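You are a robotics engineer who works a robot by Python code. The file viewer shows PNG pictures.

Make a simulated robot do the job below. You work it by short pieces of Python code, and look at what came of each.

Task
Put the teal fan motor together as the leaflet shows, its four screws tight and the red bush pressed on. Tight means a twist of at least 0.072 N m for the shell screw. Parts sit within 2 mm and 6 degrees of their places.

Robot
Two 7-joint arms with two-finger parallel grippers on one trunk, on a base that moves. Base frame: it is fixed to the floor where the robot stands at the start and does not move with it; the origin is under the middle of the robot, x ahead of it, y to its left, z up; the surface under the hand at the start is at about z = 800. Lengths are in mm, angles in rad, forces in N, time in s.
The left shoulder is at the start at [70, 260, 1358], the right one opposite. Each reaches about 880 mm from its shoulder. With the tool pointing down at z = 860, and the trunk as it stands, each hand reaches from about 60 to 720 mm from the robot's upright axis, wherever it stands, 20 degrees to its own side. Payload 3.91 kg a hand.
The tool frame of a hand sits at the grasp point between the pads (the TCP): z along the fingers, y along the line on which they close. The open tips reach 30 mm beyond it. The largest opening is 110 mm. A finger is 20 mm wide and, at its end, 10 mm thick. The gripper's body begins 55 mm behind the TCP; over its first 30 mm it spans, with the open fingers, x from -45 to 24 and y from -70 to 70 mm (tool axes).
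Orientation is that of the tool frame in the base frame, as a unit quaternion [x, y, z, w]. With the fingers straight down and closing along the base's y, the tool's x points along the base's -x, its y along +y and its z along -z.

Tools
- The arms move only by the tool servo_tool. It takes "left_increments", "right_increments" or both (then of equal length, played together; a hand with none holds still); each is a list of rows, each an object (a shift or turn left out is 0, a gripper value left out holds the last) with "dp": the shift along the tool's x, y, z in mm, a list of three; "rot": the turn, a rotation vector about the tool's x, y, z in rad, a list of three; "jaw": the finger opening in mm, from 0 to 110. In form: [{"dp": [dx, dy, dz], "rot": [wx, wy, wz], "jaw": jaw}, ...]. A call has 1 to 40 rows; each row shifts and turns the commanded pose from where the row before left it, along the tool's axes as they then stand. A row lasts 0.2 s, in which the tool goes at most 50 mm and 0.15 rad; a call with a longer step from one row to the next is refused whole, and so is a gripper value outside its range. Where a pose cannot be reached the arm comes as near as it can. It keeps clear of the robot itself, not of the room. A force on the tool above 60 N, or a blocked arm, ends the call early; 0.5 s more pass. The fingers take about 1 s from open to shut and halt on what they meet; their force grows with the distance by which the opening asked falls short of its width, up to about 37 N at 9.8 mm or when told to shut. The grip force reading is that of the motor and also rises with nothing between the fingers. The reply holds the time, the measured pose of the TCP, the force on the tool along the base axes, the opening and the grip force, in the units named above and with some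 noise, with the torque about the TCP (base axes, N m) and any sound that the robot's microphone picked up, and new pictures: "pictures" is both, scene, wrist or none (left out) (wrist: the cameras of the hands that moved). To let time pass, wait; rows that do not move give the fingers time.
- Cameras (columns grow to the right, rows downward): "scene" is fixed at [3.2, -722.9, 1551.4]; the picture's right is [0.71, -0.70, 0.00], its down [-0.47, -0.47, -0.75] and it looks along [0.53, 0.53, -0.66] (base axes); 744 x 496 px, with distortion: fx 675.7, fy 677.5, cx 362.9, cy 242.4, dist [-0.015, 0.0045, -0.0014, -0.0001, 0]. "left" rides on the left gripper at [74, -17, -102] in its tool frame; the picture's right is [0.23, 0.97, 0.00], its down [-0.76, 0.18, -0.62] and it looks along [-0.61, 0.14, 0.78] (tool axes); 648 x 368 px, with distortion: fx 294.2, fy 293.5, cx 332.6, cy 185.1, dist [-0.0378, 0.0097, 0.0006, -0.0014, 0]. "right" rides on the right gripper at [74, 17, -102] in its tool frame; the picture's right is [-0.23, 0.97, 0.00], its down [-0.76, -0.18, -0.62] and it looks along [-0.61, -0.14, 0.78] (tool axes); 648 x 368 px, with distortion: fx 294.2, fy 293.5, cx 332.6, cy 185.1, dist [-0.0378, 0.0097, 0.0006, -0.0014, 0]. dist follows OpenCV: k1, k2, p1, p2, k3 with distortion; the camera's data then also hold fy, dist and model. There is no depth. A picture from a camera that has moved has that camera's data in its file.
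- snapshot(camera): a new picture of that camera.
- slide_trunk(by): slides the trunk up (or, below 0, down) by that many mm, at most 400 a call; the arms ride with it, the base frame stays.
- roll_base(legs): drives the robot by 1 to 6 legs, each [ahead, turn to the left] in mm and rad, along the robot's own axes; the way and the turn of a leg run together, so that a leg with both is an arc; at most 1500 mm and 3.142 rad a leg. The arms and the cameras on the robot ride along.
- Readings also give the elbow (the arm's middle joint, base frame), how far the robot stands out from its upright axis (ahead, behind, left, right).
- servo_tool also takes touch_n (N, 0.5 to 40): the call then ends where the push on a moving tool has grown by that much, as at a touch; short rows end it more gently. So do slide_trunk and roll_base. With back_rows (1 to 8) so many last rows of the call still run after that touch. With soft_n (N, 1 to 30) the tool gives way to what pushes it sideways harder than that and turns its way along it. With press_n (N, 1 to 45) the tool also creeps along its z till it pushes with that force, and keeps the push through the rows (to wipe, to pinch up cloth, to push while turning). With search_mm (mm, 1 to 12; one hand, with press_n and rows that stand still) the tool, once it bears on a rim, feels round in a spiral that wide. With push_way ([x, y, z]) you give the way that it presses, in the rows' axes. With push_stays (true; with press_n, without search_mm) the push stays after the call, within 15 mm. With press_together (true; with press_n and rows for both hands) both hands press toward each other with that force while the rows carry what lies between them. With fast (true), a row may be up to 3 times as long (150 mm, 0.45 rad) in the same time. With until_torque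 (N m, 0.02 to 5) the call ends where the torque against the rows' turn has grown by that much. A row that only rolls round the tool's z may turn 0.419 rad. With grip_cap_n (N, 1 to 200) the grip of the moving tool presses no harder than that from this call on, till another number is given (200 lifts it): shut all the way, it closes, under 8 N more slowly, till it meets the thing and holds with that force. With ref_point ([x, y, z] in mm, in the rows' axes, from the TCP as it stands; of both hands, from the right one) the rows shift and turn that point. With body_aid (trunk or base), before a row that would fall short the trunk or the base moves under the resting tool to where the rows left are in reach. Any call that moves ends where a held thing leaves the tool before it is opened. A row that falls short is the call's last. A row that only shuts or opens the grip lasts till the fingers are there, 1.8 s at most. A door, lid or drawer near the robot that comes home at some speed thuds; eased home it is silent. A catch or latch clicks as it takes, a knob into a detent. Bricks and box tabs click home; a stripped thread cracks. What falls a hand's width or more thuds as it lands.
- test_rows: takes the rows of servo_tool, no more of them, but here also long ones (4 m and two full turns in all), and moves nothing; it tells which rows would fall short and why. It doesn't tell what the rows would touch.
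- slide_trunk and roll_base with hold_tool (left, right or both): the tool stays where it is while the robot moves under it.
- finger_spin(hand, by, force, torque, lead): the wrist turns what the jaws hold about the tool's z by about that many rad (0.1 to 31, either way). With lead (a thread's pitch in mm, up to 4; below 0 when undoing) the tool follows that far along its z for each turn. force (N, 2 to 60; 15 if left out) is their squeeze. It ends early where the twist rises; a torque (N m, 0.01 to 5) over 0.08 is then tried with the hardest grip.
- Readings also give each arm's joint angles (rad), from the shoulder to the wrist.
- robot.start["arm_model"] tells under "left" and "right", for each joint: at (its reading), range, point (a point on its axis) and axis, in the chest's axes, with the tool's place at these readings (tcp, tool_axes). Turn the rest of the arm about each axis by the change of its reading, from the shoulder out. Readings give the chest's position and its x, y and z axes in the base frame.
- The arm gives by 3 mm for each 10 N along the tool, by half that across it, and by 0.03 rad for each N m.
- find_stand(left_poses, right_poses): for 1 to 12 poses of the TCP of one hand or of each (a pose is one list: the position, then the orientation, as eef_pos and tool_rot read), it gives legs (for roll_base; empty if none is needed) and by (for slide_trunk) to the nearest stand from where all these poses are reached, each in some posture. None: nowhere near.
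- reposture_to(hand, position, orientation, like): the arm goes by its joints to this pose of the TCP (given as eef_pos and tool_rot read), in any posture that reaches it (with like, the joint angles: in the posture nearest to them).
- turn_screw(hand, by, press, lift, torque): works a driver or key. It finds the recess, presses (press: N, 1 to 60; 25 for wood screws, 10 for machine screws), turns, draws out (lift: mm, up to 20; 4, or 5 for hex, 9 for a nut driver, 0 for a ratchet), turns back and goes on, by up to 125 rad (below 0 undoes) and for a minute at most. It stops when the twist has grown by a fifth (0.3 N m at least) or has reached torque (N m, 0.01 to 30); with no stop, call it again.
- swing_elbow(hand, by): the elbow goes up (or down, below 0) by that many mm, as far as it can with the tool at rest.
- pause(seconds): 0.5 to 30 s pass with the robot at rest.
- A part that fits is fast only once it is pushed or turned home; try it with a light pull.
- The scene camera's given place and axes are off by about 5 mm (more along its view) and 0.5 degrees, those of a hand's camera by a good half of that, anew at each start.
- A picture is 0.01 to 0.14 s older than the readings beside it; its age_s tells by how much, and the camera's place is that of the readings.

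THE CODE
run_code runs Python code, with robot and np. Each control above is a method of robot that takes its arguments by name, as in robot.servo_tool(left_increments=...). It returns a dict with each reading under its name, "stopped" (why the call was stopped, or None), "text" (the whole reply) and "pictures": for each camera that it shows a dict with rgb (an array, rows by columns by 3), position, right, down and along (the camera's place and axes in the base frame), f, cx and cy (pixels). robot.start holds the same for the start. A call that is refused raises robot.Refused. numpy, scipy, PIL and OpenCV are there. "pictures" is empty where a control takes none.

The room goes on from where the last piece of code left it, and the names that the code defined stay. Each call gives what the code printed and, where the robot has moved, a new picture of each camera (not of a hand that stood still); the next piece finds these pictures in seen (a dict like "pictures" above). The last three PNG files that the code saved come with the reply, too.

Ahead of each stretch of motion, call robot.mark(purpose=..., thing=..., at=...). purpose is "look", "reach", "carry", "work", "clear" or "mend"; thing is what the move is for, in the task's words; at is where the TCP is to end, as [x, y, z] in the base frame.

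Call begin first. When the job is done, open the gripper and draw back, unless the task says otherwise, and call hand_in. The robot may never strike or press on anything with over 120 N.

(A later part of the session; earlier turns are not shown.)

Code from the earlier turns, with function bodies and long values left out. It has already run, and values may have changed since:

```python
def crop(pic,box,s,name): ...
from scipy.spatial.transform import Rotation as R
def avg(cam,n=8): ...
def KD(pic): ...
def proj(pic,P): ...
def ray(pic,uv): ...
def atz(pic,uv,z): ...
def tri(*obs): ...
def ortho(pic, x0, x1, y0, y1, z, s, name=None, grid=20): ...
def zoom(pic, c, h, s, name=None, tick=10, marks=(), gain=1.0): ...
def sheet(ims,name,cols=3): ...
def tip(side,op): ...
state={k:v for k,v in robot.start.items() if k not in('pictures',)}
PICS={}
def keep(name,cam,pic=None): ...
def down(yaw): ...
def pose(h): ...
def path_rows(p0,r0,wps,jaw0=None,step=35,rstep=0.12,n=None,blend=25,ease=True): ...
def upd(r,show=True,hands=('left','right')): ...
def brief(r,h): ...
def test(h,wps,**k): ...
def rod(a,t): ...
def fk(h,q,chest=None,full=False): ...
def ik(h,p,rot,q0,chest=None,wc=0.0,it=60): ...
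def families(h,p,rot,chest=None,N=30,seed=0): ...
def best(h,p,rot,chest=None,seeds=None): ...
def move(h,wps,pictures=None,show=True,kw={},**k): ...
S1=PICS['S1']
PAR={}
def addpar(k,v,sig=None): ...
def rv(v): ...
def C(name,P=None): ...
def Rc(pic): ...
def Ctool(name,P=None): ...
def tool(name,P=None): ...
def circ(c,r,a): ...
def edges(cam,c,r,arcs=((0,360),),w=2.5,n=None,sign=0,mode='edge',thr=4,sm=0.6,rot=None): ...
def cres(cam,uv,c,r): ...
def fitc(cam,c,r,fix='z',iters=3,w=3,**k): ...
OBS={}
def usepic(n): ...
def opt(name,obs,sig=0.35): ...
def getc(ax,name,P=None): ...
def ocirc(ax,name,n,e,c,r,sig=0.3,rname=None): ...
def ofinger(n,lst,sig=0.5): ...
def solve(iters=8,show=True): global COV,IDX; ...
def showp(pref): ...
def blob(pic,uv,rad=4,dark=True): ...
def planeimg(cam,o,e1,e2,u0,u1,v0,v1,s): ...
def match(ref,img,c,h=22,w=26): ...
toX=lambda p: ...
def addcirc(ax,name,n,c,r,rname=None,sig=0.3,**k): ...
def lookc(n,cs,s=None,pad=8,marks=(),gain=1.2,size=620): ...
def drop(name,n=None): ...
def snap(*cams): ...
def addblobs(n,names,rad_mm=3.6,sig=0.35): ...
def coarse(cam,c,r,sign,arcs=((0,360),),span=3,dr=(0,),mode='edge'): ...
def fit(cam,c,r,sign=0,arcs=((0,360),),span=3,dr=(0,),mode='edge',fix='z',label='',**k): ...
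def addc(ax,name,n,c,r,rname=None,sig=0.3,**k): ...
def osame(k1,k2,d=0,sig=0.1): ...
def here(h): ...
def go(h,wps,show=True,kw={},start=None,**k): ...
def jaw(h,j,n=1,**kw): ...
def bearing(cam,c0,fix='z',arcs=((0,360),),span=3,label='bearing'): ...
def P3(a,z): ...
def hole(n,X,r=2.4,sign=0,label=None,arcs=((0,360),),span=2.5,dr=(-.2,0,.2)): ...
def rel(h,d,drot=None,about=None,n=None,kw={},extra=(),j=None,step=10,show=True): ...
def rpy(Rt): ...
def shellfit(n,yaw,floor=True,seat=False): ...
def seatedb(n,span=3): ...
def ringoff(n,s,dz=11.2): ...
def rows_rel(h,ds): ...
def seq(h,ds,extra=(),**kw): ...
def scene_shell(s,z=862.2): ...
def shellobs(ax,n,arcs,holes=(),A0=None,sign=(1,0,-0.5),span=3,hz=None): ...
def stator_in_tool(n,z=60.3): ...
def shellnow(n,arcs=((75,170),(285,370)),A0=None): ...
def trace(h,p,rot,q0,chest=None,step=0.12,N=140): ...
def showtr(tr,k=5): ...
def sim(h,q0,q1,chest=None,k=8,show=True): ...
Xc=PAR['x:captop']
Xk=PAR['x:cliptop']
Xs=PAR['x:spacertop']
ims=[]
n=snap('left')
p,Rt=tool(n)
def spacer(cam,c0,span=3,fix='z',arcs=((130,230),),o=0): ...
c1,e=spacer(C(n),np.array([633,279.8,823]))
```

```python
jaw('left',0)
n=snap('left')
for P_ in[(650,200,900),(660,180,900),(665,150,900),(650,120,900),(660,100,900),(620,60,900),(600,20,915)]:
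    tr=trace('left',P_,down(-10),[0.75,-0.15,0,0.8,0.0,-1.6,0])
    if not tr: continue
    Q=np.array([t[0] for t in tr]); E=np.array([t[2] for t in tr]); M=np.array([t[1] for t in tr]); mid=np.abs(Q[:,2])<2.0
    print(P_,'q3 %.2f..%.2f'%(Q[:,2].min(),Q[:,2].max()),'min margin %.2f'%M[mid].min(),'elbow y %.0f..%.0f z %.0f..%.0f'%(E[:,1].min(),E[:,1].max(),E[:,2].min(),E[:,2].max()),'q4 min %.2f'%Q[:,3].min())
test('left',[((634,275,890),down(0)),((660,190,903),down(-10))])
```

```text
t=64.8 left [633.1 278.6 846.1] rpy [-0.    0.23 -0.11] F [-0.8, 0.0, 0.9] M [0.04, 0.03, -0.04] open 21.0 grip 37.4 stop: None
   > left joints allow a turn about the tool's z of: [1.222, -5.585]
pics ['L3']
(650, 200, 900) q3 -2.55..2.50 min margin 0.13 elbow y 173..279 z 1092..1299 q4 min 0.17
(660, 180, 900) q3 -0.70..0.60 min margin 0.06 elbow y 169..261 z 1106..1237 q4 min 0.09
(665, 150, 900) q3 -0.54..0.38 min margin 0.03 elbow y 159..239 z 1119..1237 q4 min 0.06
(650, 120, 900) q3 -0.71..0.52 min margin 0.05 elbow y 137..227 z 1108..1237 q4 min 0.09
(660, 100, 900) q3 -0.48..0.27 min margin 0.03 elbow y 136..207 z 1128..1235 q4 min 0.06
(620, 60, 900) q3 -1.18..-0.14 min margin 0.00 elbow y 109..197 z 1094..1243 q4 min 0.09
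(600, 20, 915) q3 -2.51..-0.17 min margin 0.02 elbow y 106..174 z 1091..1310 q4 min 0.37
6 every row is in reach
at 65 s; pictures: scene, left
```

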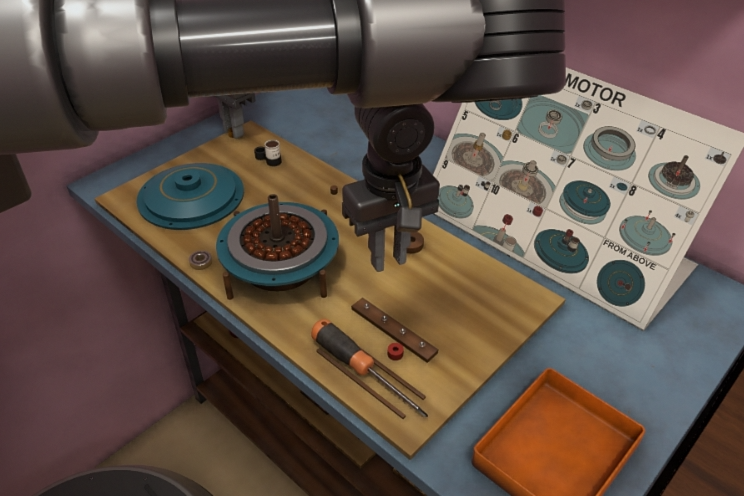

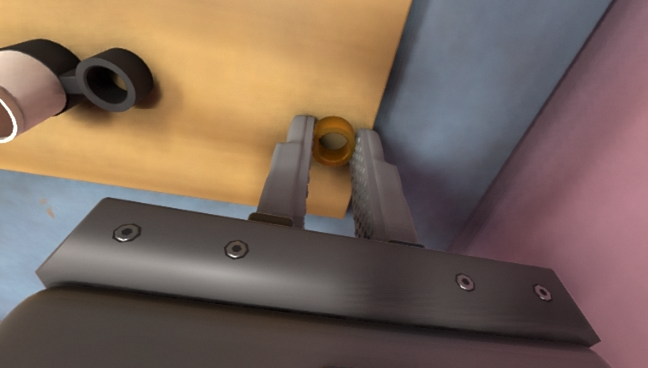

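```python
robot.mark(purpose='carry',thing='brass spacer to the shaft',at=[459,-78,985])
go('left',[((634,275,893),down(0)),((643,212,902),down(-10))],start=pose('left'),step=28)
print(state['left_joint angles'],state['left_elbow'],state['stands out'])
tr=trace('left',pose('left')[0],pose('left')[1],state['left_joint angles']); E=np.array([t[2] for t in tr]); print(E.min(0),E.max(0))
if E[:,1].max()<300:
    r=robot.swing_elbow(hand='left',by=float(E[:,2].min()-state['left_elbow'][2])); brief(r,'left')
    print(state['left_joint angles'],state['left_elbow'],state['stands out'])
    test('left',[((600,40,915),down(-25)),((520,-40,985),down(-40)),((459,-78,990),down(-45))])
    for P_ in[(600,20,905),(600,50,915),(590,0,905),(610,80,910),(570,-20,905)]:
        tr=trace('left',P_,down(-25),[0.7,-0.25,-0.5,0.9,0.0,-1.6,0])
        if not tr: continue
        Q=np.array([t[0] for t in tr]); E=np.array([t[2] for t in tr])
        print(P_,'q3 %.2f..%.2f'%(Q[:,2].min(),Q[:,2].max()),'q5 min %.2f'%Q[:,4].min(),'q2 min %.2f'%Q[:,1].min(),'elbow y %.0f..%.0f z %.0f..%.0f'%(E[:,1].min(),E[:,1].max(),E[:,2].min(),E[:,2].max()),'q4 min %.2f'%Q[:,3].min())
```

```text
t=66.5 left [644.2 212.  899.3] rpy [-0.01  0.11 -9.64] F [-0.1, -0.2, -0.3] M [-0.01, 0.0, 0.02] open 21.0 grip 37.2 stop: None
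   > left joints allow a turn about the tool's z of: [1.222, -5.585]
   cam-tool [644.95 213.02 899.11] rpy [ 0.14 -0.03 -9.66] err [ 1.95  1.02 -2.89]
[1.391, -0.281, 2.166, 0.74, 0.979, 0.33, -2.353] [431.8, 180.0, 1274.2] [698.0, 284.0, 330.0, 546.0]
[ 334.48  175.5  1085.7 ] [ 446.53  289.08 1305.2 ]
t=69.5 left [643.8 212.2 899. ] rpy [-0.02  0.23 -9.52] F [0.6, 0.2, 0.0] M [0.0, -0.05, 0.01] open 21.0 grip 36.8 stop: None
   > left hand out of reach, approached as far as the arm can: row 1
[0.911, -0.213, 0.096, 0.571, 1.178, -1.346, -1.225] [380.1, 181.6, 1153.5] [697.0, 284.0, 328.0, 546.0]
13 left hand would fall short: row 7, 8, 9, 10, 11, 12, 13 (row 7: the arm would meet the robot's body; short by 23.0 mm and 0.052 rad; another posture of the arm reaches the last pose; with body_aid the robot looks for a place from which the rows are in reach)
(600, 20, 905) q3 -2.55..-0.21 q5 min -1.28 q2 min -0.39 elbow y 106..174 z 1095..1301 q4 min 0.23
(600, 50, 915) q3 -2.50..-0.10 q5 min -1.40 q2 min -0.38 elbow y 111..196 z 1084..1319 q4 min 0.50
(590, 0, 905) q3 -2.55..-0.24 q5 min -1.29 q2 min -0.38 elbow y 107..162 z 1094..1302 q4 min 0.25
(610, 80, 910) q3 -2.54..-0.07 q5 min -1.39 q2 min -0.39 elbow y 114..215 z 1083..1318 q4 min 0.50
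(570, -20, 905) q3 -2.53..-0.25 q5 min -1.34 q2 min -0.39 elbow y 103..152 z 1086..1307 q4 min 0.43
at 69 s; pictures: scene, left
```

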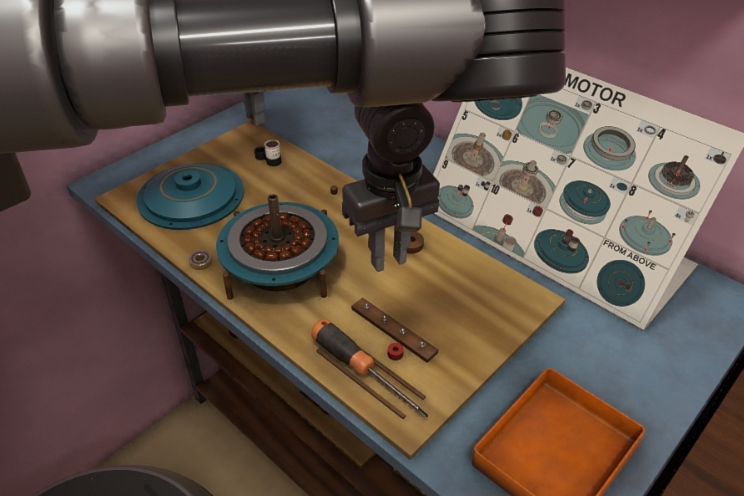

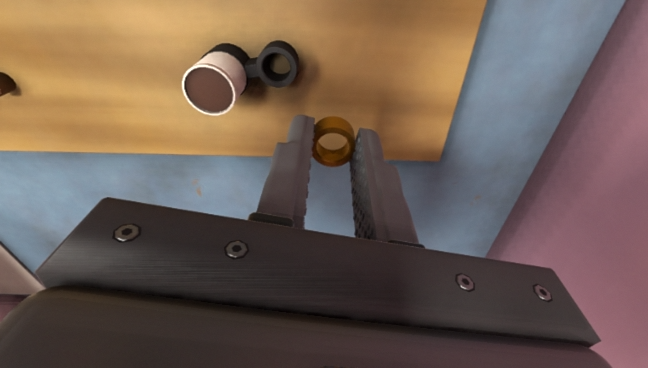

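```python
wps=[((597,35,912),down(-25))]
r=test('left',wps,step=28)
if 'fall short' not in r['text']:
    go('left',wps,start=pose('left'),step=28)
    print(state['left_joint angles'],state['left_elbow'],state['stands out'])
    tr=trace('left',pose('left')[0],pose('left')[1],state['left_joint angles']); showtr(tr,4)
    test('left',[((520,-40,985),down(-40)),((459,-78,990),down(-45))])
```

```text
9 every row is in reach
t=72.9 left [596.5  36.5 913.6] rpy [  0.19  -0.31 -25.43] F [-0.1, -0.1, -0.8] M [0.03, -0.01, 0.01] open 21.0 grip 36.9 stop: None
   > left joints allow a turn about the tool's z of: [5.585, -0.349]
   cam-tool [594.11  36.78 913.77] rpy [  0.16  -0.23 -25.32] err [-2.89  1.78  1.77]
[0.646, -0.251, -0.407, 1.044, 0.328, -1.733, -0.295] [310.5, 151.0, 1087.4] [644.0, 284.0, 329.0, 546.0]
    [ 0.79 -0.4  -0.35  0.71  1.2  -1.55 -1.12] m 0.00 [ 334.  104. 1137.]
    [ 0.72 -0.32 -0.47  0.87  0.94 -1.67 -0.82] m 0.08 [ 324.  130. 1111.]
    [ 0.67 -0.27 -0.46  0.99  0.6  -1.72 -0.52] m 0.13 [ 315.  147. 1094.]
    [ 0.64 -0.25 -0.36  1.05  0.14 -1.73 -0.15] m 0.15 [ 310.  157. 1084.]
    [ 0.64 -0.25 -0.27  1.05 -0.23 -1.73  0.14] m 0.15 [ 312.  161. 1085.]
    [ 0.68 -0.25 -0.18  0.99 -0.59 -1.72  0.43] m 0.15 [ 322.  163. 1093.]
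    [ 0.74 -0.24 -0.13  0.87 -0.93 -1.68  0.74] m 0.16 [ 340.  168. 1110.]
    [ 0.84 -0.2  -0.21  0.71 -1.2  -1.55  1.04] m 0.20 [ 366.  179. 1137.]
    [ 0.95 -0.16 -0.44  0.57 -1.33 -1.3   1.27] m 0.13 [ 389.  187. 1168.]
    [ 1.05 -0.14 -0.75  0.51 -1.38 -1.    1.44] m 0.09 [ 404.  187. 1195.]
    [ 1.13 -0.14 -1.07  0.5  -1.39 -0.68  1.58] m 0.08 [ 412.  183. 1215.]
    [ 1.21 -0.14 -1.39  0.54 -1.36 -0.38  1.73] m 0.11 [ 418.  180. 1232.]
    [ 1.28 -0.14 -1.71  0.64 -1.28 -0.1   1.9 ] m 0.19 [ 424.  180. 1250.]
    [ 1.37 -0.14 -2.01  0.75 -1.14  0.14  2.1 ] m 0.26 [ 430.  179. 1272.]
    [ 1.46 -0.17 -2.3   0.87 -0.93  0.33  2.33] m 0.23 [ 434.  173. 1298.]
    [ 1.54 -0.23 -2.56  0.97 -0.67  0.46  2.56] m 0.01 [ 434.  160. 1322.]
    [ 1.54 -0.23 -2.56  0.97 -0.67  0.46  2.56] m 0.01 [ 434.  160. 1322.]
8 left hand would fall short: row 3, 4, 5, 6, 7, 8 (row 3: the arm would meet the robot's body; short by 34.0 mm and 0.07 rad; another posture of the arm reaches the last pose; with body_aid the robot looks for a place from which the rows are in reach)
at 73 s; pictures: scene, left
```

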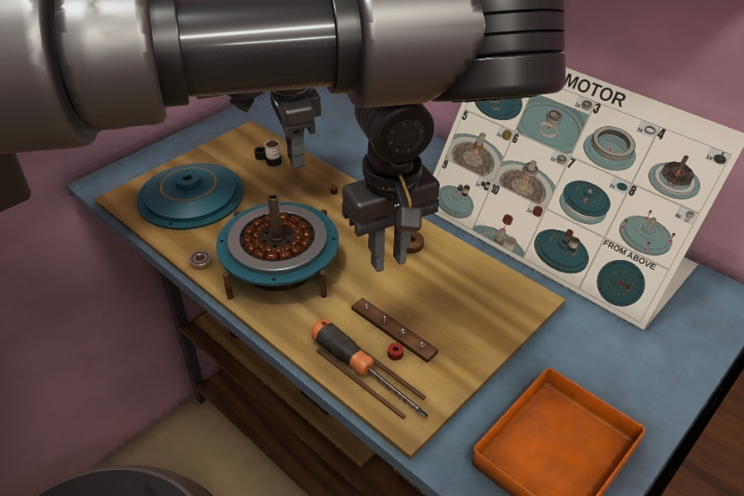

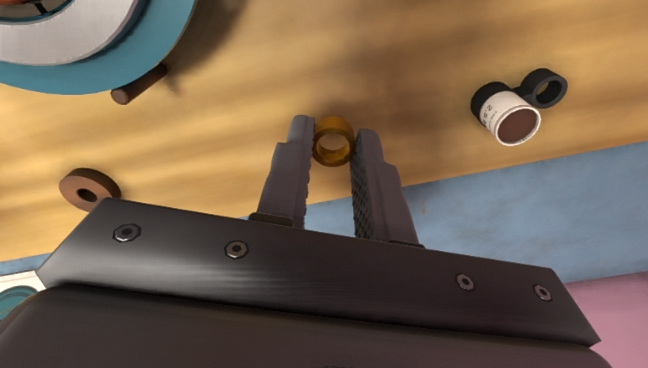

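```python
q0=np.array(state['left_joint angles'])
q1,err,mg,el=ik('left',np.array([590,20,920.]),down(-28),[0.86,-0.2,-0.25,0.7,-1.25,-1.5,1.05]); print(q1,err,mg,el)
sim('left',q0,q1,k=6)
qc=best('left',(520,-30,1000),down(-40),None,[[1.6,-.23,-1.94,1.43,-1.2,.1,2.5]])[0]; print(qc); sim('left',q1,qc,k=6)
qd,err,mg,el=ik('left',np.array([575,10,945.]),down(-32),[1.25,-0.14,-1.5,0.7,-1.36,-0.3,1.75]); print(qd,err,mg,el); sim('left',q1,qd,k=6);
```

```text
[ 0.87 -0.23 -0.23  0.67 -1.25 -1.54  1.08] 1.4465526757748236e-06 0.17380354382606492 [ 369.58  169.08 1145.65]
   0.00 [596.  38. 915.] elbow [ 311.  155. 1086.] z [ 0.01  0.   -1.  ] wrist [ 595.   38. 1105.]
   0.17 [608.  36. 915.] elbow [ 322.  158. 1095.] z [ 0.02  0.04 -1.  ] wrist [ 605.   28. 1105.]
   0.33 [616.  33. 914.] elbow [ 332.  160. 1105.] z [ 0.03  0.07 -1.  ] wrist [ 609.   20. 1104.]
   0.50 [617.  28. 914.] elbow [ 342.  162. 1114.] z [ 0.04  0.07 -1.  ] wrist [ 609.   15. 1104.]
   0.67 [614.  24. 915.] elbow [ 352.  164. 1124.] z [ 0.04  0.06 -1.  ] wrist [ 605.   13. 1104.]
   0.83 [604.  20. 916.] elbow [ 361.  167. 1135.] z [ 0.03  0.03 -1.  ] wrist [ 599.   14. 1106.]
   1.00 [590.  20. 920.] elbow [ 370.  169. 1146.] z [ 0. -0. -1.] wrist [ 590.   20. 1110.]
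[ 1.58 -0.15 -1.99  1.26 -1.17  0.14  2.31]
   0.00 [590.  20. 920.] elbow [ 370.  169. 1146.] z [ 0. -0. -1.] wrist [ 590.   20. 1110.]
   0.17 [633. -36. 986.] elbow [ 390.  165. 1180.] z [ 0.24 -0.1  -0.97] wrist [ 588.  -17. 1169.]
   0.33 [ 640.  -93. 1037.] elbow [ 407.  163. 1215.] z [ 0.36 -0.22 -0.91] wrist [ 572.  -51. 1209.]
   0.50 [ 618. -134. 1059.] elbow [ 419.  162. 1249.] z [ 0.36 -0.31 -0.88] wrist [ 550.  -74. 1226.]
   0.67 [ 581. -142. 1051.] elbow [ 429.  164. 1283.] z [ 0.27 -0.32 -0.91] wrist [ 529.  -81. 1223.]
   0.83 [ 546. -108. 1024.] elbow [ 435.  168. 1317.] z [ 0.14 -0.21 -0.97] wrist [ 518.  -67. 1208.]
   1.00 [ 520.  -30. 1000.] elbow [ 440.  175. 1352.] z [-0.  0. -1.] wrist [ 520.  -30. 1190.]
[ 1.26 -0.12 -1.47  0.75 -1.43 -0.31  1.85] 6.740042041614884e-06 0.031514097316020395 [ 424.42  183.93 1248.24]
   0.00 [590.  20. 920.] elbow [ 370.  169. 1146.] z [ 0. -0. -1.] wrist [ 590.   20. 1110.]
   0.17 [605.  -6. 939.] elbow [ 382.  170. 1164.] z [ 0.1  -0.05 -0.99] wrist [ 586.    2. 1128.]
   0.33 [610. -27. 951.] elbow [ 392.  171. 1181.] z [ 0.15 -0.09 -0.98] wrist [ 581.  -10. 1139.]
   0.50 [606. -37. 956.] elbow [ 402.  172. 1198.] z [ 0.16 -0.11 -0.98] wrist [ 576.  -17. 1143.]
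   0.67 [597. -35. 955.] elbow [ 410.  175. 1215.] z [ 0.13 -0.1  -0.99] wrist [ 572.  -16. 1142.]
   0.83 [586. -20. 950.] elbow [ 418.  179. 1232.] z [ 0.07 -0.07 -1.  ] wrist [ 572.   -7. 1139.]
   1.00 [575.  10. 945.] elbow [ 424.  184. 1248.] z [ 0. -0. -1.] wrist [ 575.   10. 1135.]
at 73 s; pictures: none, as the robot has not moved
```

```python
r=robot.reposture_to(hand='left',position=[592,22,917],orientation=down(-28).as_quat().tolist(),like=q1.tolist()); brief(r,'left')
print(state['left_joint angles'],state['left_elbow'])
wps=[((545,-18,975),down(-35)),((470,-70,995),down(-45)),((459.3,-78.3,992),down(-45))]
r=test('left',wps)
if 'fall short' in r['text'] and state['left_joint angles'][4]<-0.5:
    r=robot.swing_elbow(hand='left',by=125); brief(r,'left')
    print(state['left_joint angles'],state['left_elbow'],state['stands out'])
    r=test('left',wps)
```

```text
t=75.3 left [592.1  22.1 917.1] rpy [  0.08   0.14 -28.13] F [0.3, -0.3, 0.0] M [-0.01, -0.02, -0.01] open 21.0 grip 36.7 stop: None
[0.867, -0.222, -0.23, 0.67, -1.244, -1.538, 1.07] [368.1, 173.9, 1145.2]
8 every row is in reach
at 75 s; pictures: scene, left
```

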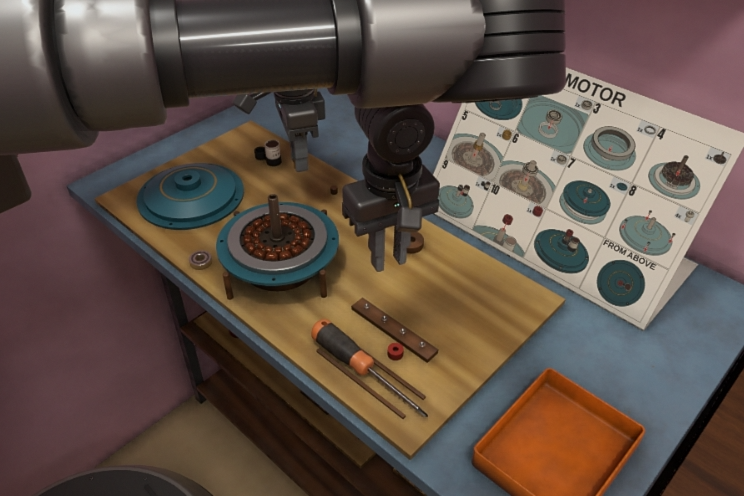

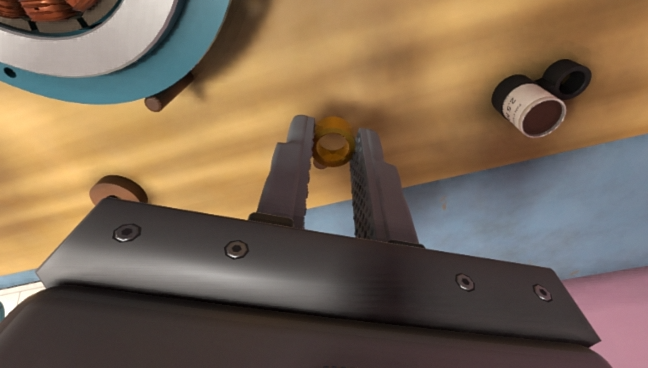

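```python
r=test('left',wps+[((459,-78,1100),down(-45)),((459,-78,905),down(-45))])
if 'fall short' in r['text']:
    r=robot.swing_elbow(hand='left',by=110); brief(r,'left')
    print(state['left_joint angles'],state['left_elbow'],state['stands out'])
    r=test('left',wps+[((459,-78,1100),down(-45)),((459,-78,905),down(-45))])
if 'fall short' not in r['text']:
    go('left',wps,start=pose('left'),step=28)
    print(state['left_joint angles'],state['left_elbow'],state['stands out'])
    n,s=snap('left','scene')
```

```text
17 every row is in reach
t=80.0 left [461.  -77.8 992.7] rpy [  0.     0.   -44.92] F [1.0, -1.1, -0.2] M [0.03, 0.02, 0.03] open 21.0 grip 37.3 stop: None
   > left joints allow a turn about the tool's z of: [5.585, -0.698]
   cam-tool [459.93 -78.   993.08] rpy [ -0.09  -0.06 -44.88] err [0.63 0.3  1.08]
[1.573, -0.251, -1.965, 1.365, -1.183, 0.08, 2.419] [430.3, 137.6, 1345.6] [550.0, 284.0, 329.0, 547.0]
pics ['L4', 'S21']
at 80 s; pictures: scene, left
```

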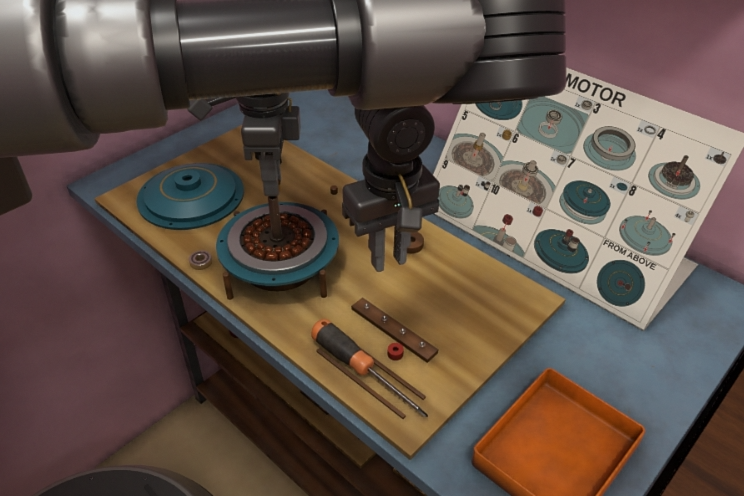

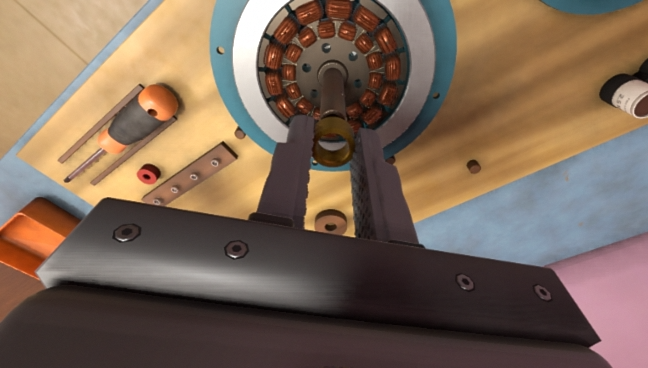

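```python
shellobs('shellC','S19',((-50,15),(70,130)),(1,2,3),A0=np.array([459.2,-78.3]),sign=0)
ms=shellobs('shellC',n,((-15,75),(195,290)),(0,2))
e=addc('cap','captop',n,np.r_[PAR['a:cap'],PAR['z:captop']],12.9,sign=1,mode='ridge',span=3,thr=2,fix='zr')
opt('peg',{n:(475,167.5)},1.0)
solve(); showp(('a:shell','y:','p:'+n,'c:l','m:l')); print(np.degrees(PAR['y:shellC'])); p,Rt=tool(n); print(p,rpy(Rt))
Xt=P3(PAR['a:shellC'],945.3)
c1,r1,e1_=fit(C('S19'),Xt,6.0,sign=1,mode='ridge',span=3,fix='zr',thr=1,label='shaft top, scene')
b=blob(PICS['S19'],proj(C('S19'),c1),3); print(atz(C('S19'),b,945.3), 'same blob at the start gave',atz(C('S1'),blob(S1,(412.7,189.6),3),PAR['x:shafttop'][2]),PAR['x:shafttop'])
sheet([zoom(PICS[n],(334,120),55,8,gain=1.8,marks=[proj(C(n),circ(Xt,7.5,np.linspace(0,6.28,30)))]),zoom(PICS['S19'],(274,205),20,16,gain=1.5,marks=[proj(C('S19'),circ(Xt,7.5,np.linspace(0,6.28,30)))])],'a.png',2)
```

```text
rim S19 [459.38 -78.33 861.71] r 93.82 rms 0.14 n 41
rim L4 [458.84 -77.26 861.71] r 94.00 rms 0.09 n 48
captop L4 [628.99 148.65 851.93] r 12.90 rms 0.07 n 25
cost 232.2 it 2
large: []
c:left [-0.42 -0.11  1.04 -0.08 -0.1   0.12] +- [0.7  0.84 0.87 0.15 0.11 0.08]
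m:left [-1.61 -0.13  0.52 -0.17 -0.14 -0.03] +- [0.51 0.41 0.73 0.18 0.14 0.09]
a:shell [458.67 -78.01] +- [0.43 0.39]
a:shellB [459.39 -78.09] +- [0.45 0.42]
y:shellB [0.82] +- [0.]
p:L4 [ 0.14 -0.25 -0.06  0.   -0.01  0.02] +- [0.65 0.64 0.63 0.07 0.08 0.07]
a:shellC [459.45 -77.98] +- [0.44 0.4 ]
y:shellC [0.82] +- [0.]
[46.76]
[460.5  -78.79 992.73] [ -0.08  -0.06 -44.94]
shaft top, scene [460.79 -79.2  945.3 ] r 6.00 rms 0.57 n 19
[458.93 -78.72 945.3 ] same blob at the start gave [ 639.08 -192.41  922.35] [ 639.19 -192.4   922.35]
at 80 s; pictures: a.png
```

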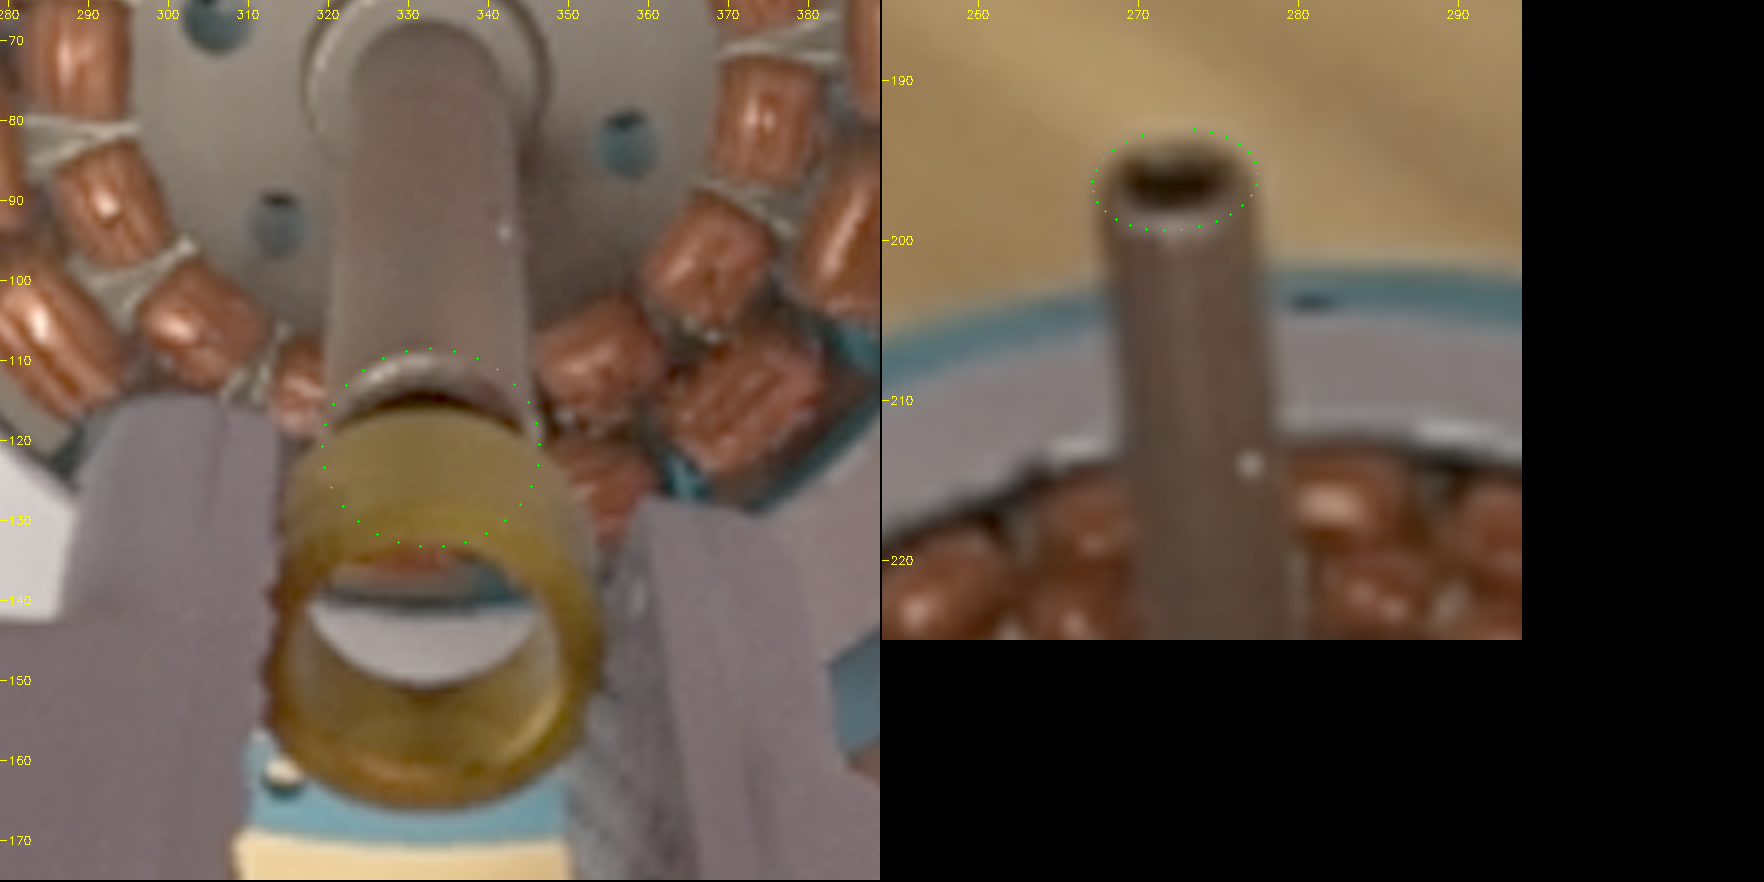

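```python
def sp_tool(n,z=22.6):
    t=Ctool(n); cs_=[]
    for zz,r,sg,arc,lab in[(z,8.27,(1,0,-1.),((-55,55),),'bore top'),(z+11.6,8.1,(1,0,-1.),((130,230),),'bore low'),(z+11.6,11.16,(-1,0,1.),((-60,60),),'out low'),(z,11.16,(-1,0,1.),((130,230),),'out top')]:
        try: c,r_,e=fit(t,[0.3,0,zz],r,sign=sg,arcs=arc,span=1.5,fix='zr',label=n+' '+lab,thr=1.5); cs_.append(c[:2])
        except Exception as ex: print(lab,'none')
    return np.median(cs_,0)
print(tool('L3')[0]); a=sp_tool('L3'); b=sp_tool(n); print(a,b)
sp=p+Rt@np.r_[b,34.5]; print('spacer bottom',sp,'offset',sp[:2]-[459.5,-78.05])
```

```text
[632.84 277.67 845.34]
L3 bore top [-0.3   0.11 22.6 ] r 8.27 rms 0.15 n 19
L3 bore low [-0.74  0.55 34.2 ] r 8.10 rms 0.18 n 17
L3 out low [-1.22 -0.26 34.2 ] r 11.16 rms 0.32 n 23
L3 out top [-0.39  0.22 22.6 ] r 11.16 rms 0.12 n 25
L4 bore top [-1.32  0.29 22.6 ] r 8.27 rms 0.38 n 13
L4 bore low [-1.59  0.42 34.2 ] r 8.10 rms 0.34 n 16
L4 out low [-0.64  0.2  34.2 ] r 11.16 rms 0.31 n 21
L4 out top [-0.77  0.05 22.6 ] r 11.16 rms 0.14 n 22
[-0.57  0.17] [-1.04  0.24]
spacer bottom [461.4  -79.41 958.23] offset [ 1.9  -1.36]
at 80 s; pictures: none, as the robot has not moved
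```

```python
robot.mark(purpose='carry',thing='brass spacer onto the shaft',at=[458.8,-77.5,906])
rel('left',(-1.7,1.3,-9.5),n=3)
n,s=snap('left','scene')
def locate(n,ax,arcs,holes=()):
    ms=shellobs(ax,n,arcs,holes); solve(show=False); p,Rt=tool(n); print('tool',p,rpy(Rt),'shell',PAR['a:'+ax]); return p,Rt
p,Rt=locate(n,'shellC',((-15,75),(195,290)),(0,2))
sp=p+Rt@np.r_[-0.8,0.2,34.5]; print('spacer bottom',sp,'offset',sp[:2]-PAR['a:shellC'])
Xt=P3(PAR['a:shellC'],944.5)
sheet([zoom(PICS[n],(334,130),45,9,gain=1.8,marks=[proj(C(n),circ(Xt,7.5,np.linspace(0,6.28,30)))]),zoom(PICS[s],(272,195),25,16,gain=1.5)],'a.png',2)
```

```text
t=81.0 left [458.6 -76.1 981.7] rpy [  0.     0.   -44.92] F [0.6, -1.2, -0.8] M [0.02, 0.0, 0.04] open 21.0 grip 37.1 stop: None
   > left joints allow a turn about the tool's z of: [5.585, -0.698]
   moved [ -2.4   1.7 -11. ]
pics ['L5', 'S22']
rim L5 [458.4  -78.85 861.61] r 93.86 rms 0.08 n 49
tool [458.98 -76.4  982.44] [ -0.1   -0.07 -44.9 ] shell [459.35 -77.98]
spacer bottom [459.68 -76.89 947.94] offset [0.33 1.09]
at 81 s; pictures: scene, left, a.png
```

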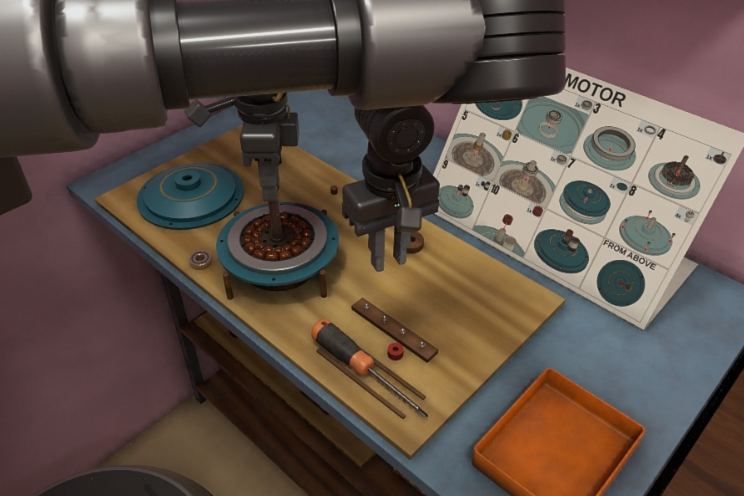

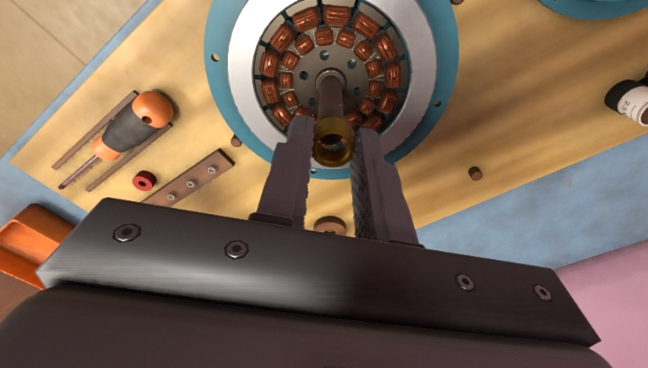

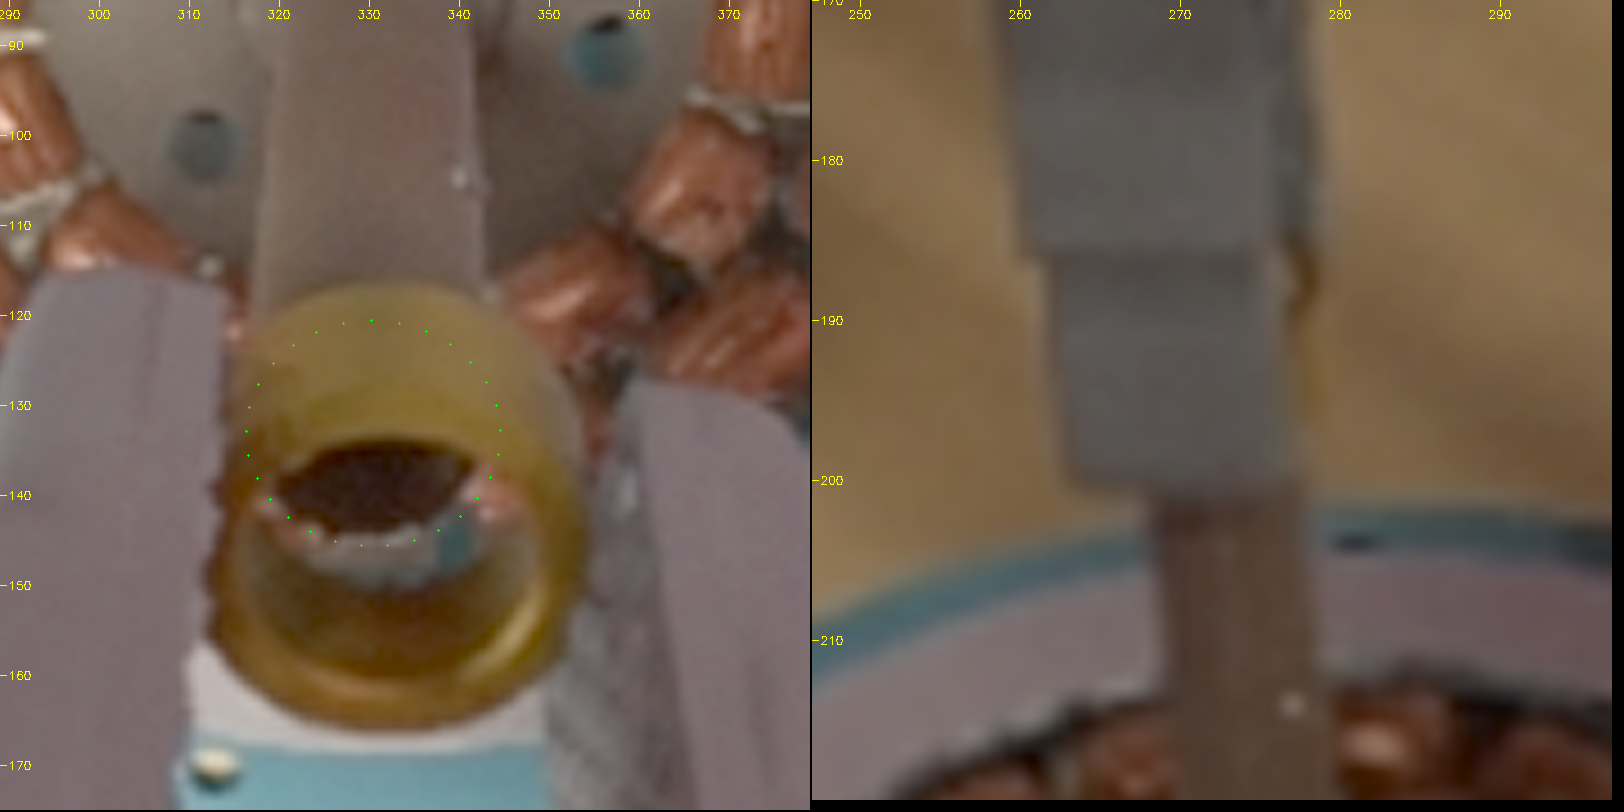

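```python
seq('left',[(-0.25,-0.95,-1)]+[(0,0,-2)]*4+[(0,0,-5)]*12+[(0,0,-2.5)]*5,touch_n=5)
n,s=snap('left','scene')
p,Rt=locate(n,'shellC',((-15,60),(215,290)))
sp=p+Rt@np.r_[-0.8,0.2,34.5]; print('spacer bottom',sp,'offset',sp[:2]-PAR['a:shellC'])
sheet([zoom(PICS[n],(334,150),60,7,gain=1.8),zoom(PICS[s],(274,225),35,12,gain=1.5)],'a.png',2)
```

```text
t=86.0 left [458.3 -78.4 905.7] rpy [  0.11   0.04 -44.92] F [1.5, 0.0, 1.0] M [0.05, -0.03, 0.02] open 21.0 grip 37.4 stop: stopped in row 22 (left hand): the force on the tool changed by as much as was asked; the commanded pose now lies on the row's line, as far along as the tool got
   > left joints allow a turn about the tool's z of: [5.585, -0.873]
   > stopped in row 22 (left hand): the force on the tool changed by as much as was asked; the commanded pose now lies on the row's line, as far along as the tool got
   moved [ -0.3  -2.3 -76. ]
pics ['L6', 'S23']
rim L6 [458.37 -78.51 861.58] r 93.61 rms 0.07 n 40
tool [457.97 -78.51 905.6 ] [  0.03   0.   -44.92] shell [459.33 -77.99]
spacer bottom [458.69 -78.92 871.1 ] offset [-0.63 -0.93]
at 86 s; pictures: scene, left, a.png
```

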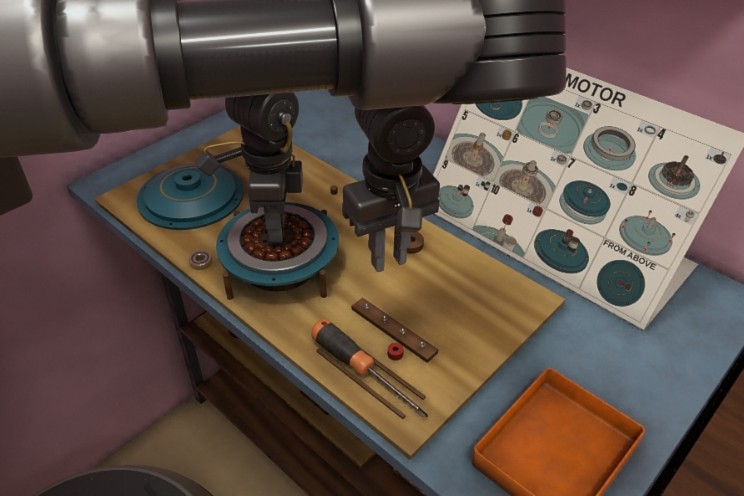

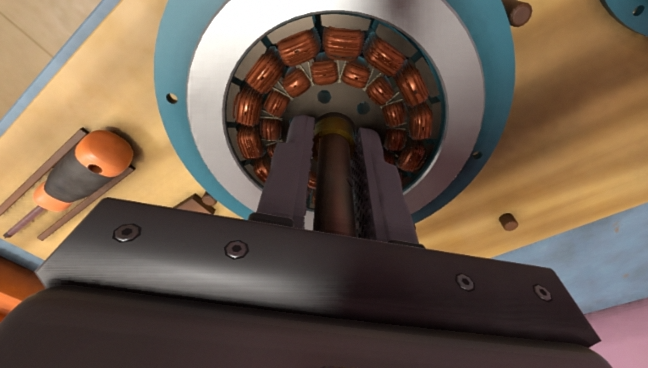

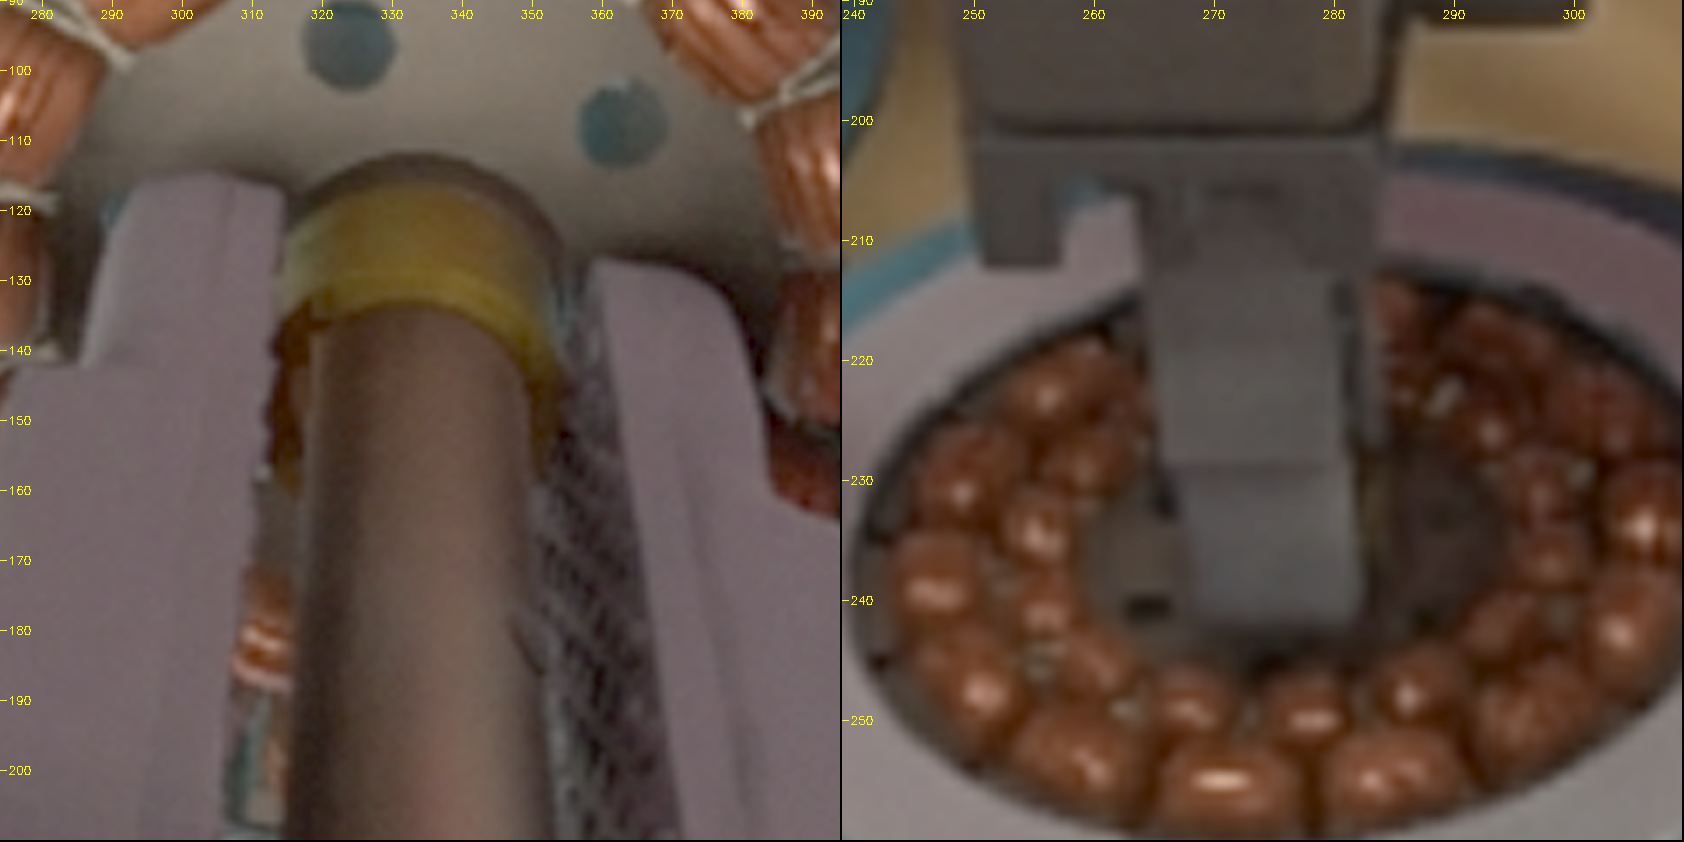

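```python
X=atz(C('S19'),(200.4,257.8),821.4)
addc('b1','b1seal','S19',X,12.6,rname='seal',sign=-1,mode='ridge',thr=1)
cb,e=bearing(C('R21'),X,fix='z',span=4,arcs=((0,360),))
print(X,cb)
robot.mark(purpose='clear',thing='brass spacer',at=[458,-78,925])
jaw('left',32)
robot.mark(purpose='reach',thing='second bearing',at=[cb[0],cb[1],875])
q=R.from_matrix(Rt)
wps=[((p[0]-4,p[1]+4,928),down(-45),32),((cb[0]+6,cb[1]-6,922),down(-45),50),((cb[0],cb[1],875),down(-45),50)]
r=test('left',wps)
if 'fall short' not in r['text']:
    go('left',wps,start=(p,q),step=28,blend=18)
    print(state['left_joint angles'],state['left_elbow'],state['stands out'])
    n,s=snap('left','scene')
    cb2,e=bearing(C(n),cb,fix=None,span=4); p,Rt=tool(n); print(p,rpy(Rt))
```

```text
b1seal S19 [371.49  13.57 821.4 ] r 12.55 rms 0.11 n 28
bearing [371.51  13.26 821.4 ] rms 0.39 134
[371.63  11.61 821.4 ] [371.51  13.26 821.4 ]
t=86.5 left [458.4 -78.6 905.5] rpy [  0.11   0.04 -44.92] F [0.0, 0.7, 0.2] M [0.02, -0.01, 0.03] open 31.9 grip 0.1 stop: None
   > left joints allow a turn about the tool's z of: [5.585, -0.873]
8 every row is in reach
t=88.8 left [372.1  12.8 875.5] rpy [  0.11   0.04 -44.92] F [-0.1, 0.0, -0.5] M [-0.03, -0.01, 0.04] open 49.9 grip 0.0 stop: None
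   > left joints allow a turn about the tool's z of: [5.76, -0.524]
   cam-tool [372.3   13.96 874.45] rpy [  0.17  -0.07 -44.95] err [ 0.79  0.7  -0.55]
[1.321, -0.054, -2.084, 1.691, -1.103, -0.305, 2.525] [432.5, 210.8, 1250.1] [549.0, 284.0, 324.0, 547.0]
pics ['L7', 'S24']
bearing [372.74  15.44 820.38] rms 0.14 175
[372.3   13.96 874.45] [  0.17  -0.07 -44.95]
at 89 s; pictures: scene, left
```

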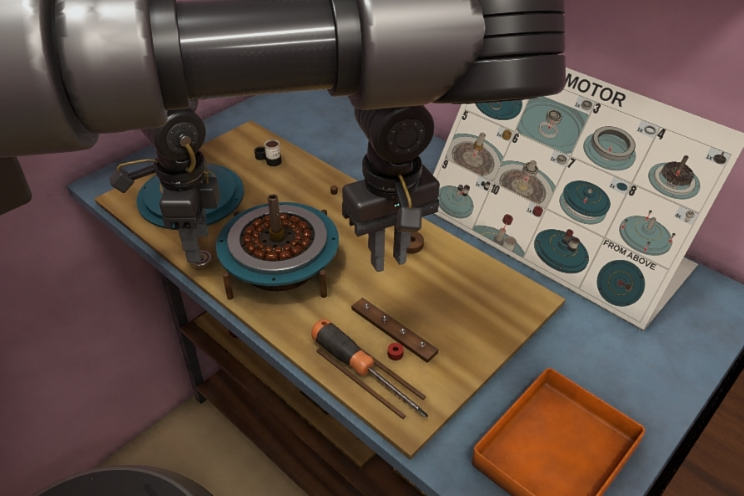

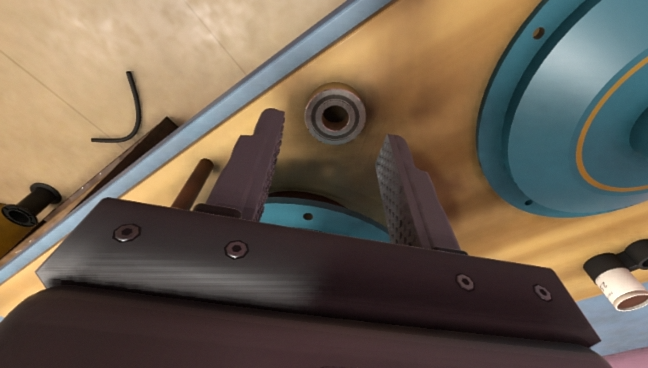

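```python
e=bearing(C(n),cb2,fix=None)[1]
ea=edges(C(n),cb2,11.46,w=1.3,sign=-1); ocirc('b1','b1seal',n,ea,cb2,11.46,rname='sealin'); OBS['b1in',n]=OBS.pop(('b1seal',n))
eb=edges(C(n),cb2,13.76,w=1.3,sign=1); ocirc('b1','b1seal',n,eb,cb2,13.76,rname='sealout'); osame('z:b1seal','z:b2ntop',0,0.3)
robot.mark(purpose='reach',thing='second bearing',at=[cb2[0],cb2[1],844.5])
rel('left',cb2+[0,0,23.5]-p,step=14,j=46)
n=snap('left'); p,Rt=tool(n)
cb3,e=bearing(C(n),cb2,fix=None,span=4); t=Rt.T@(cb3-p); print('in tool',t)
if abs(t[0])<2.5 and abs(t[1])<3 and 20<t[2]<26:
    jaw('left',0); n=snap('left')
    tb,e=bearing(Ctool(n),np.array([t[0],0,t[2]]),fix=None,label='held, tool frame')
```

```text
bearing [372.73  15.45 820.4 ] rms 0.14 175
t=90.2 left [371.   13.8 844.5] rpy [  0.11   0.04 -44.92] F [0.1, 0.2, 0.5] M [-0.01, -0.02, -0.01] open 46.1 grip 0.1 stop: None
   > left joints allow a turn about the tool's z of: [5.585, -0.698]
   moved [ -1.1   1.  -31. ]
pics ['L8']
bearing [371.8   13.8  819.71] rms 0.16 197
in tool [-1.33  0.35 24.19]
t=91.3 left [371.4  13.8 844.3] rpy [  0.06   0.15 -44.92] F [0.2, 0.1, 1.3] M [-0.01, -0.02, -0.05] open 33.8 grip 36.7 stop: None
   > left joints allow a turn about the tool's z of: [5.585, -0.698]
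pics ['L9']
held, tool frame [-1.1   0.03 23.9 ] rms 0.15 198
at 91 s; pictures: scene, left
```

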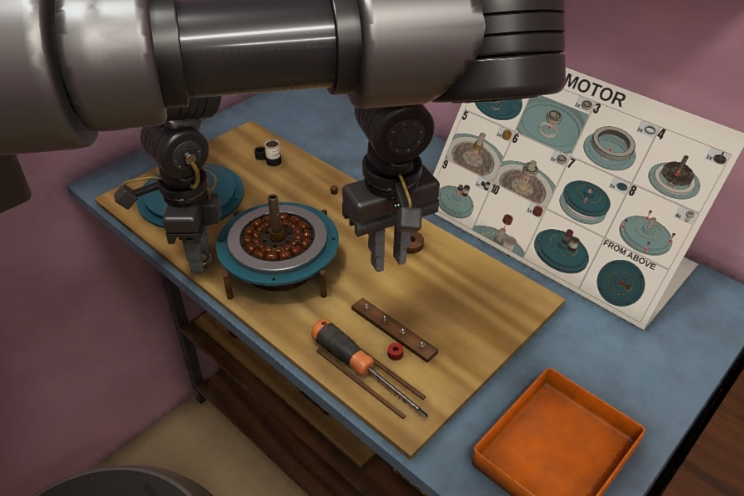

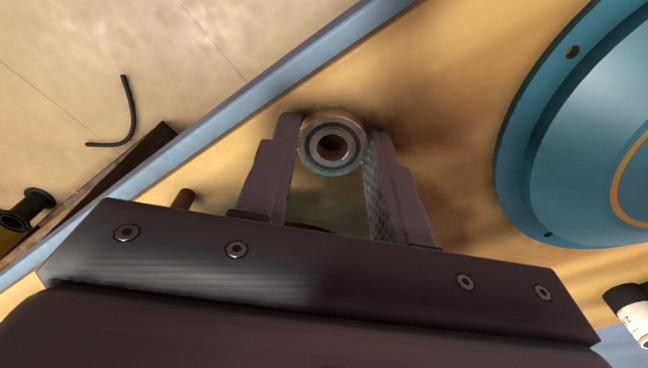

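```python
robot.mark(purpose='carry',thing='second bearing onto the shaft',at=[458.5,-77.2,917])
wps=[((371.5,13.8,915),down(-45)),((425,-42,996),down(-45)),((458.5,-77.2,994),down(-45)),((458.5,-77.2,984.5),down(-45))]
go('left',wps,start=pose('left'),step=28,blend=18)
n,s=snap('left','scene')
p,Rt=locate(n,'shellC',((-15,75),(195,290)),(0,2))
tb,e=bearing(Ctool(n),tb,fix=None,label='held, tool frame')
sp=p+Rt@(tb+[0,0,10]); print('bearing bottom',sp,'offset',sp[:2]-PAR['a:shellC'])
Xt=P3(PAR['a:shellC'],944.5)
print('shaft top by scene before',atz(C('S24'),blob(PICS['S24'],proj(C('S24'),Xt),3),944.5))
sheet([zoom(PICS[n],(334,130),50,8,gain=1.8,marks=[proj(C(n),circ(Xt,7.5,np.linspace(0,6.28,30)))]),zoom(PICS[s],(272,205),35,11,gain=1.5)],'a.png',2)
```

```text
t=94.0 left [457.6 -75.7 986.9] rpy [ -0.08  -0.41 -44.92] F [0.0, -0.3, -0.6] M [-0.01, -0.02, 0.0] open 33.8 grip 36.8 stop: None
   > left joints allow a turn about the tool's z of: [5.585, -0.698]
   cam-tool [458.8  -76.97 988.16] rpy [ -0.1   -0.45 -44.87] err [0.3  0.23 3.66]
pics ['L10', 'S25']
rim L10 [460.01 -78.79 861.56] r 94.37 rms 0.08 n 47
tool [458.42 -76.49 987.2 ] [ -0.1   -0.38 -44.88] shell [459.31 -78.04]
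held, tool frame [-1.    0.   23.78] rms 0.14 198
bearing bottom [459.25 -77.4  953.42] offset [-0.06  0.64]
shaft top by scene before [459.23 -77.82 944.5 ]
at 94 s; pictures: scene, left, a.png
```

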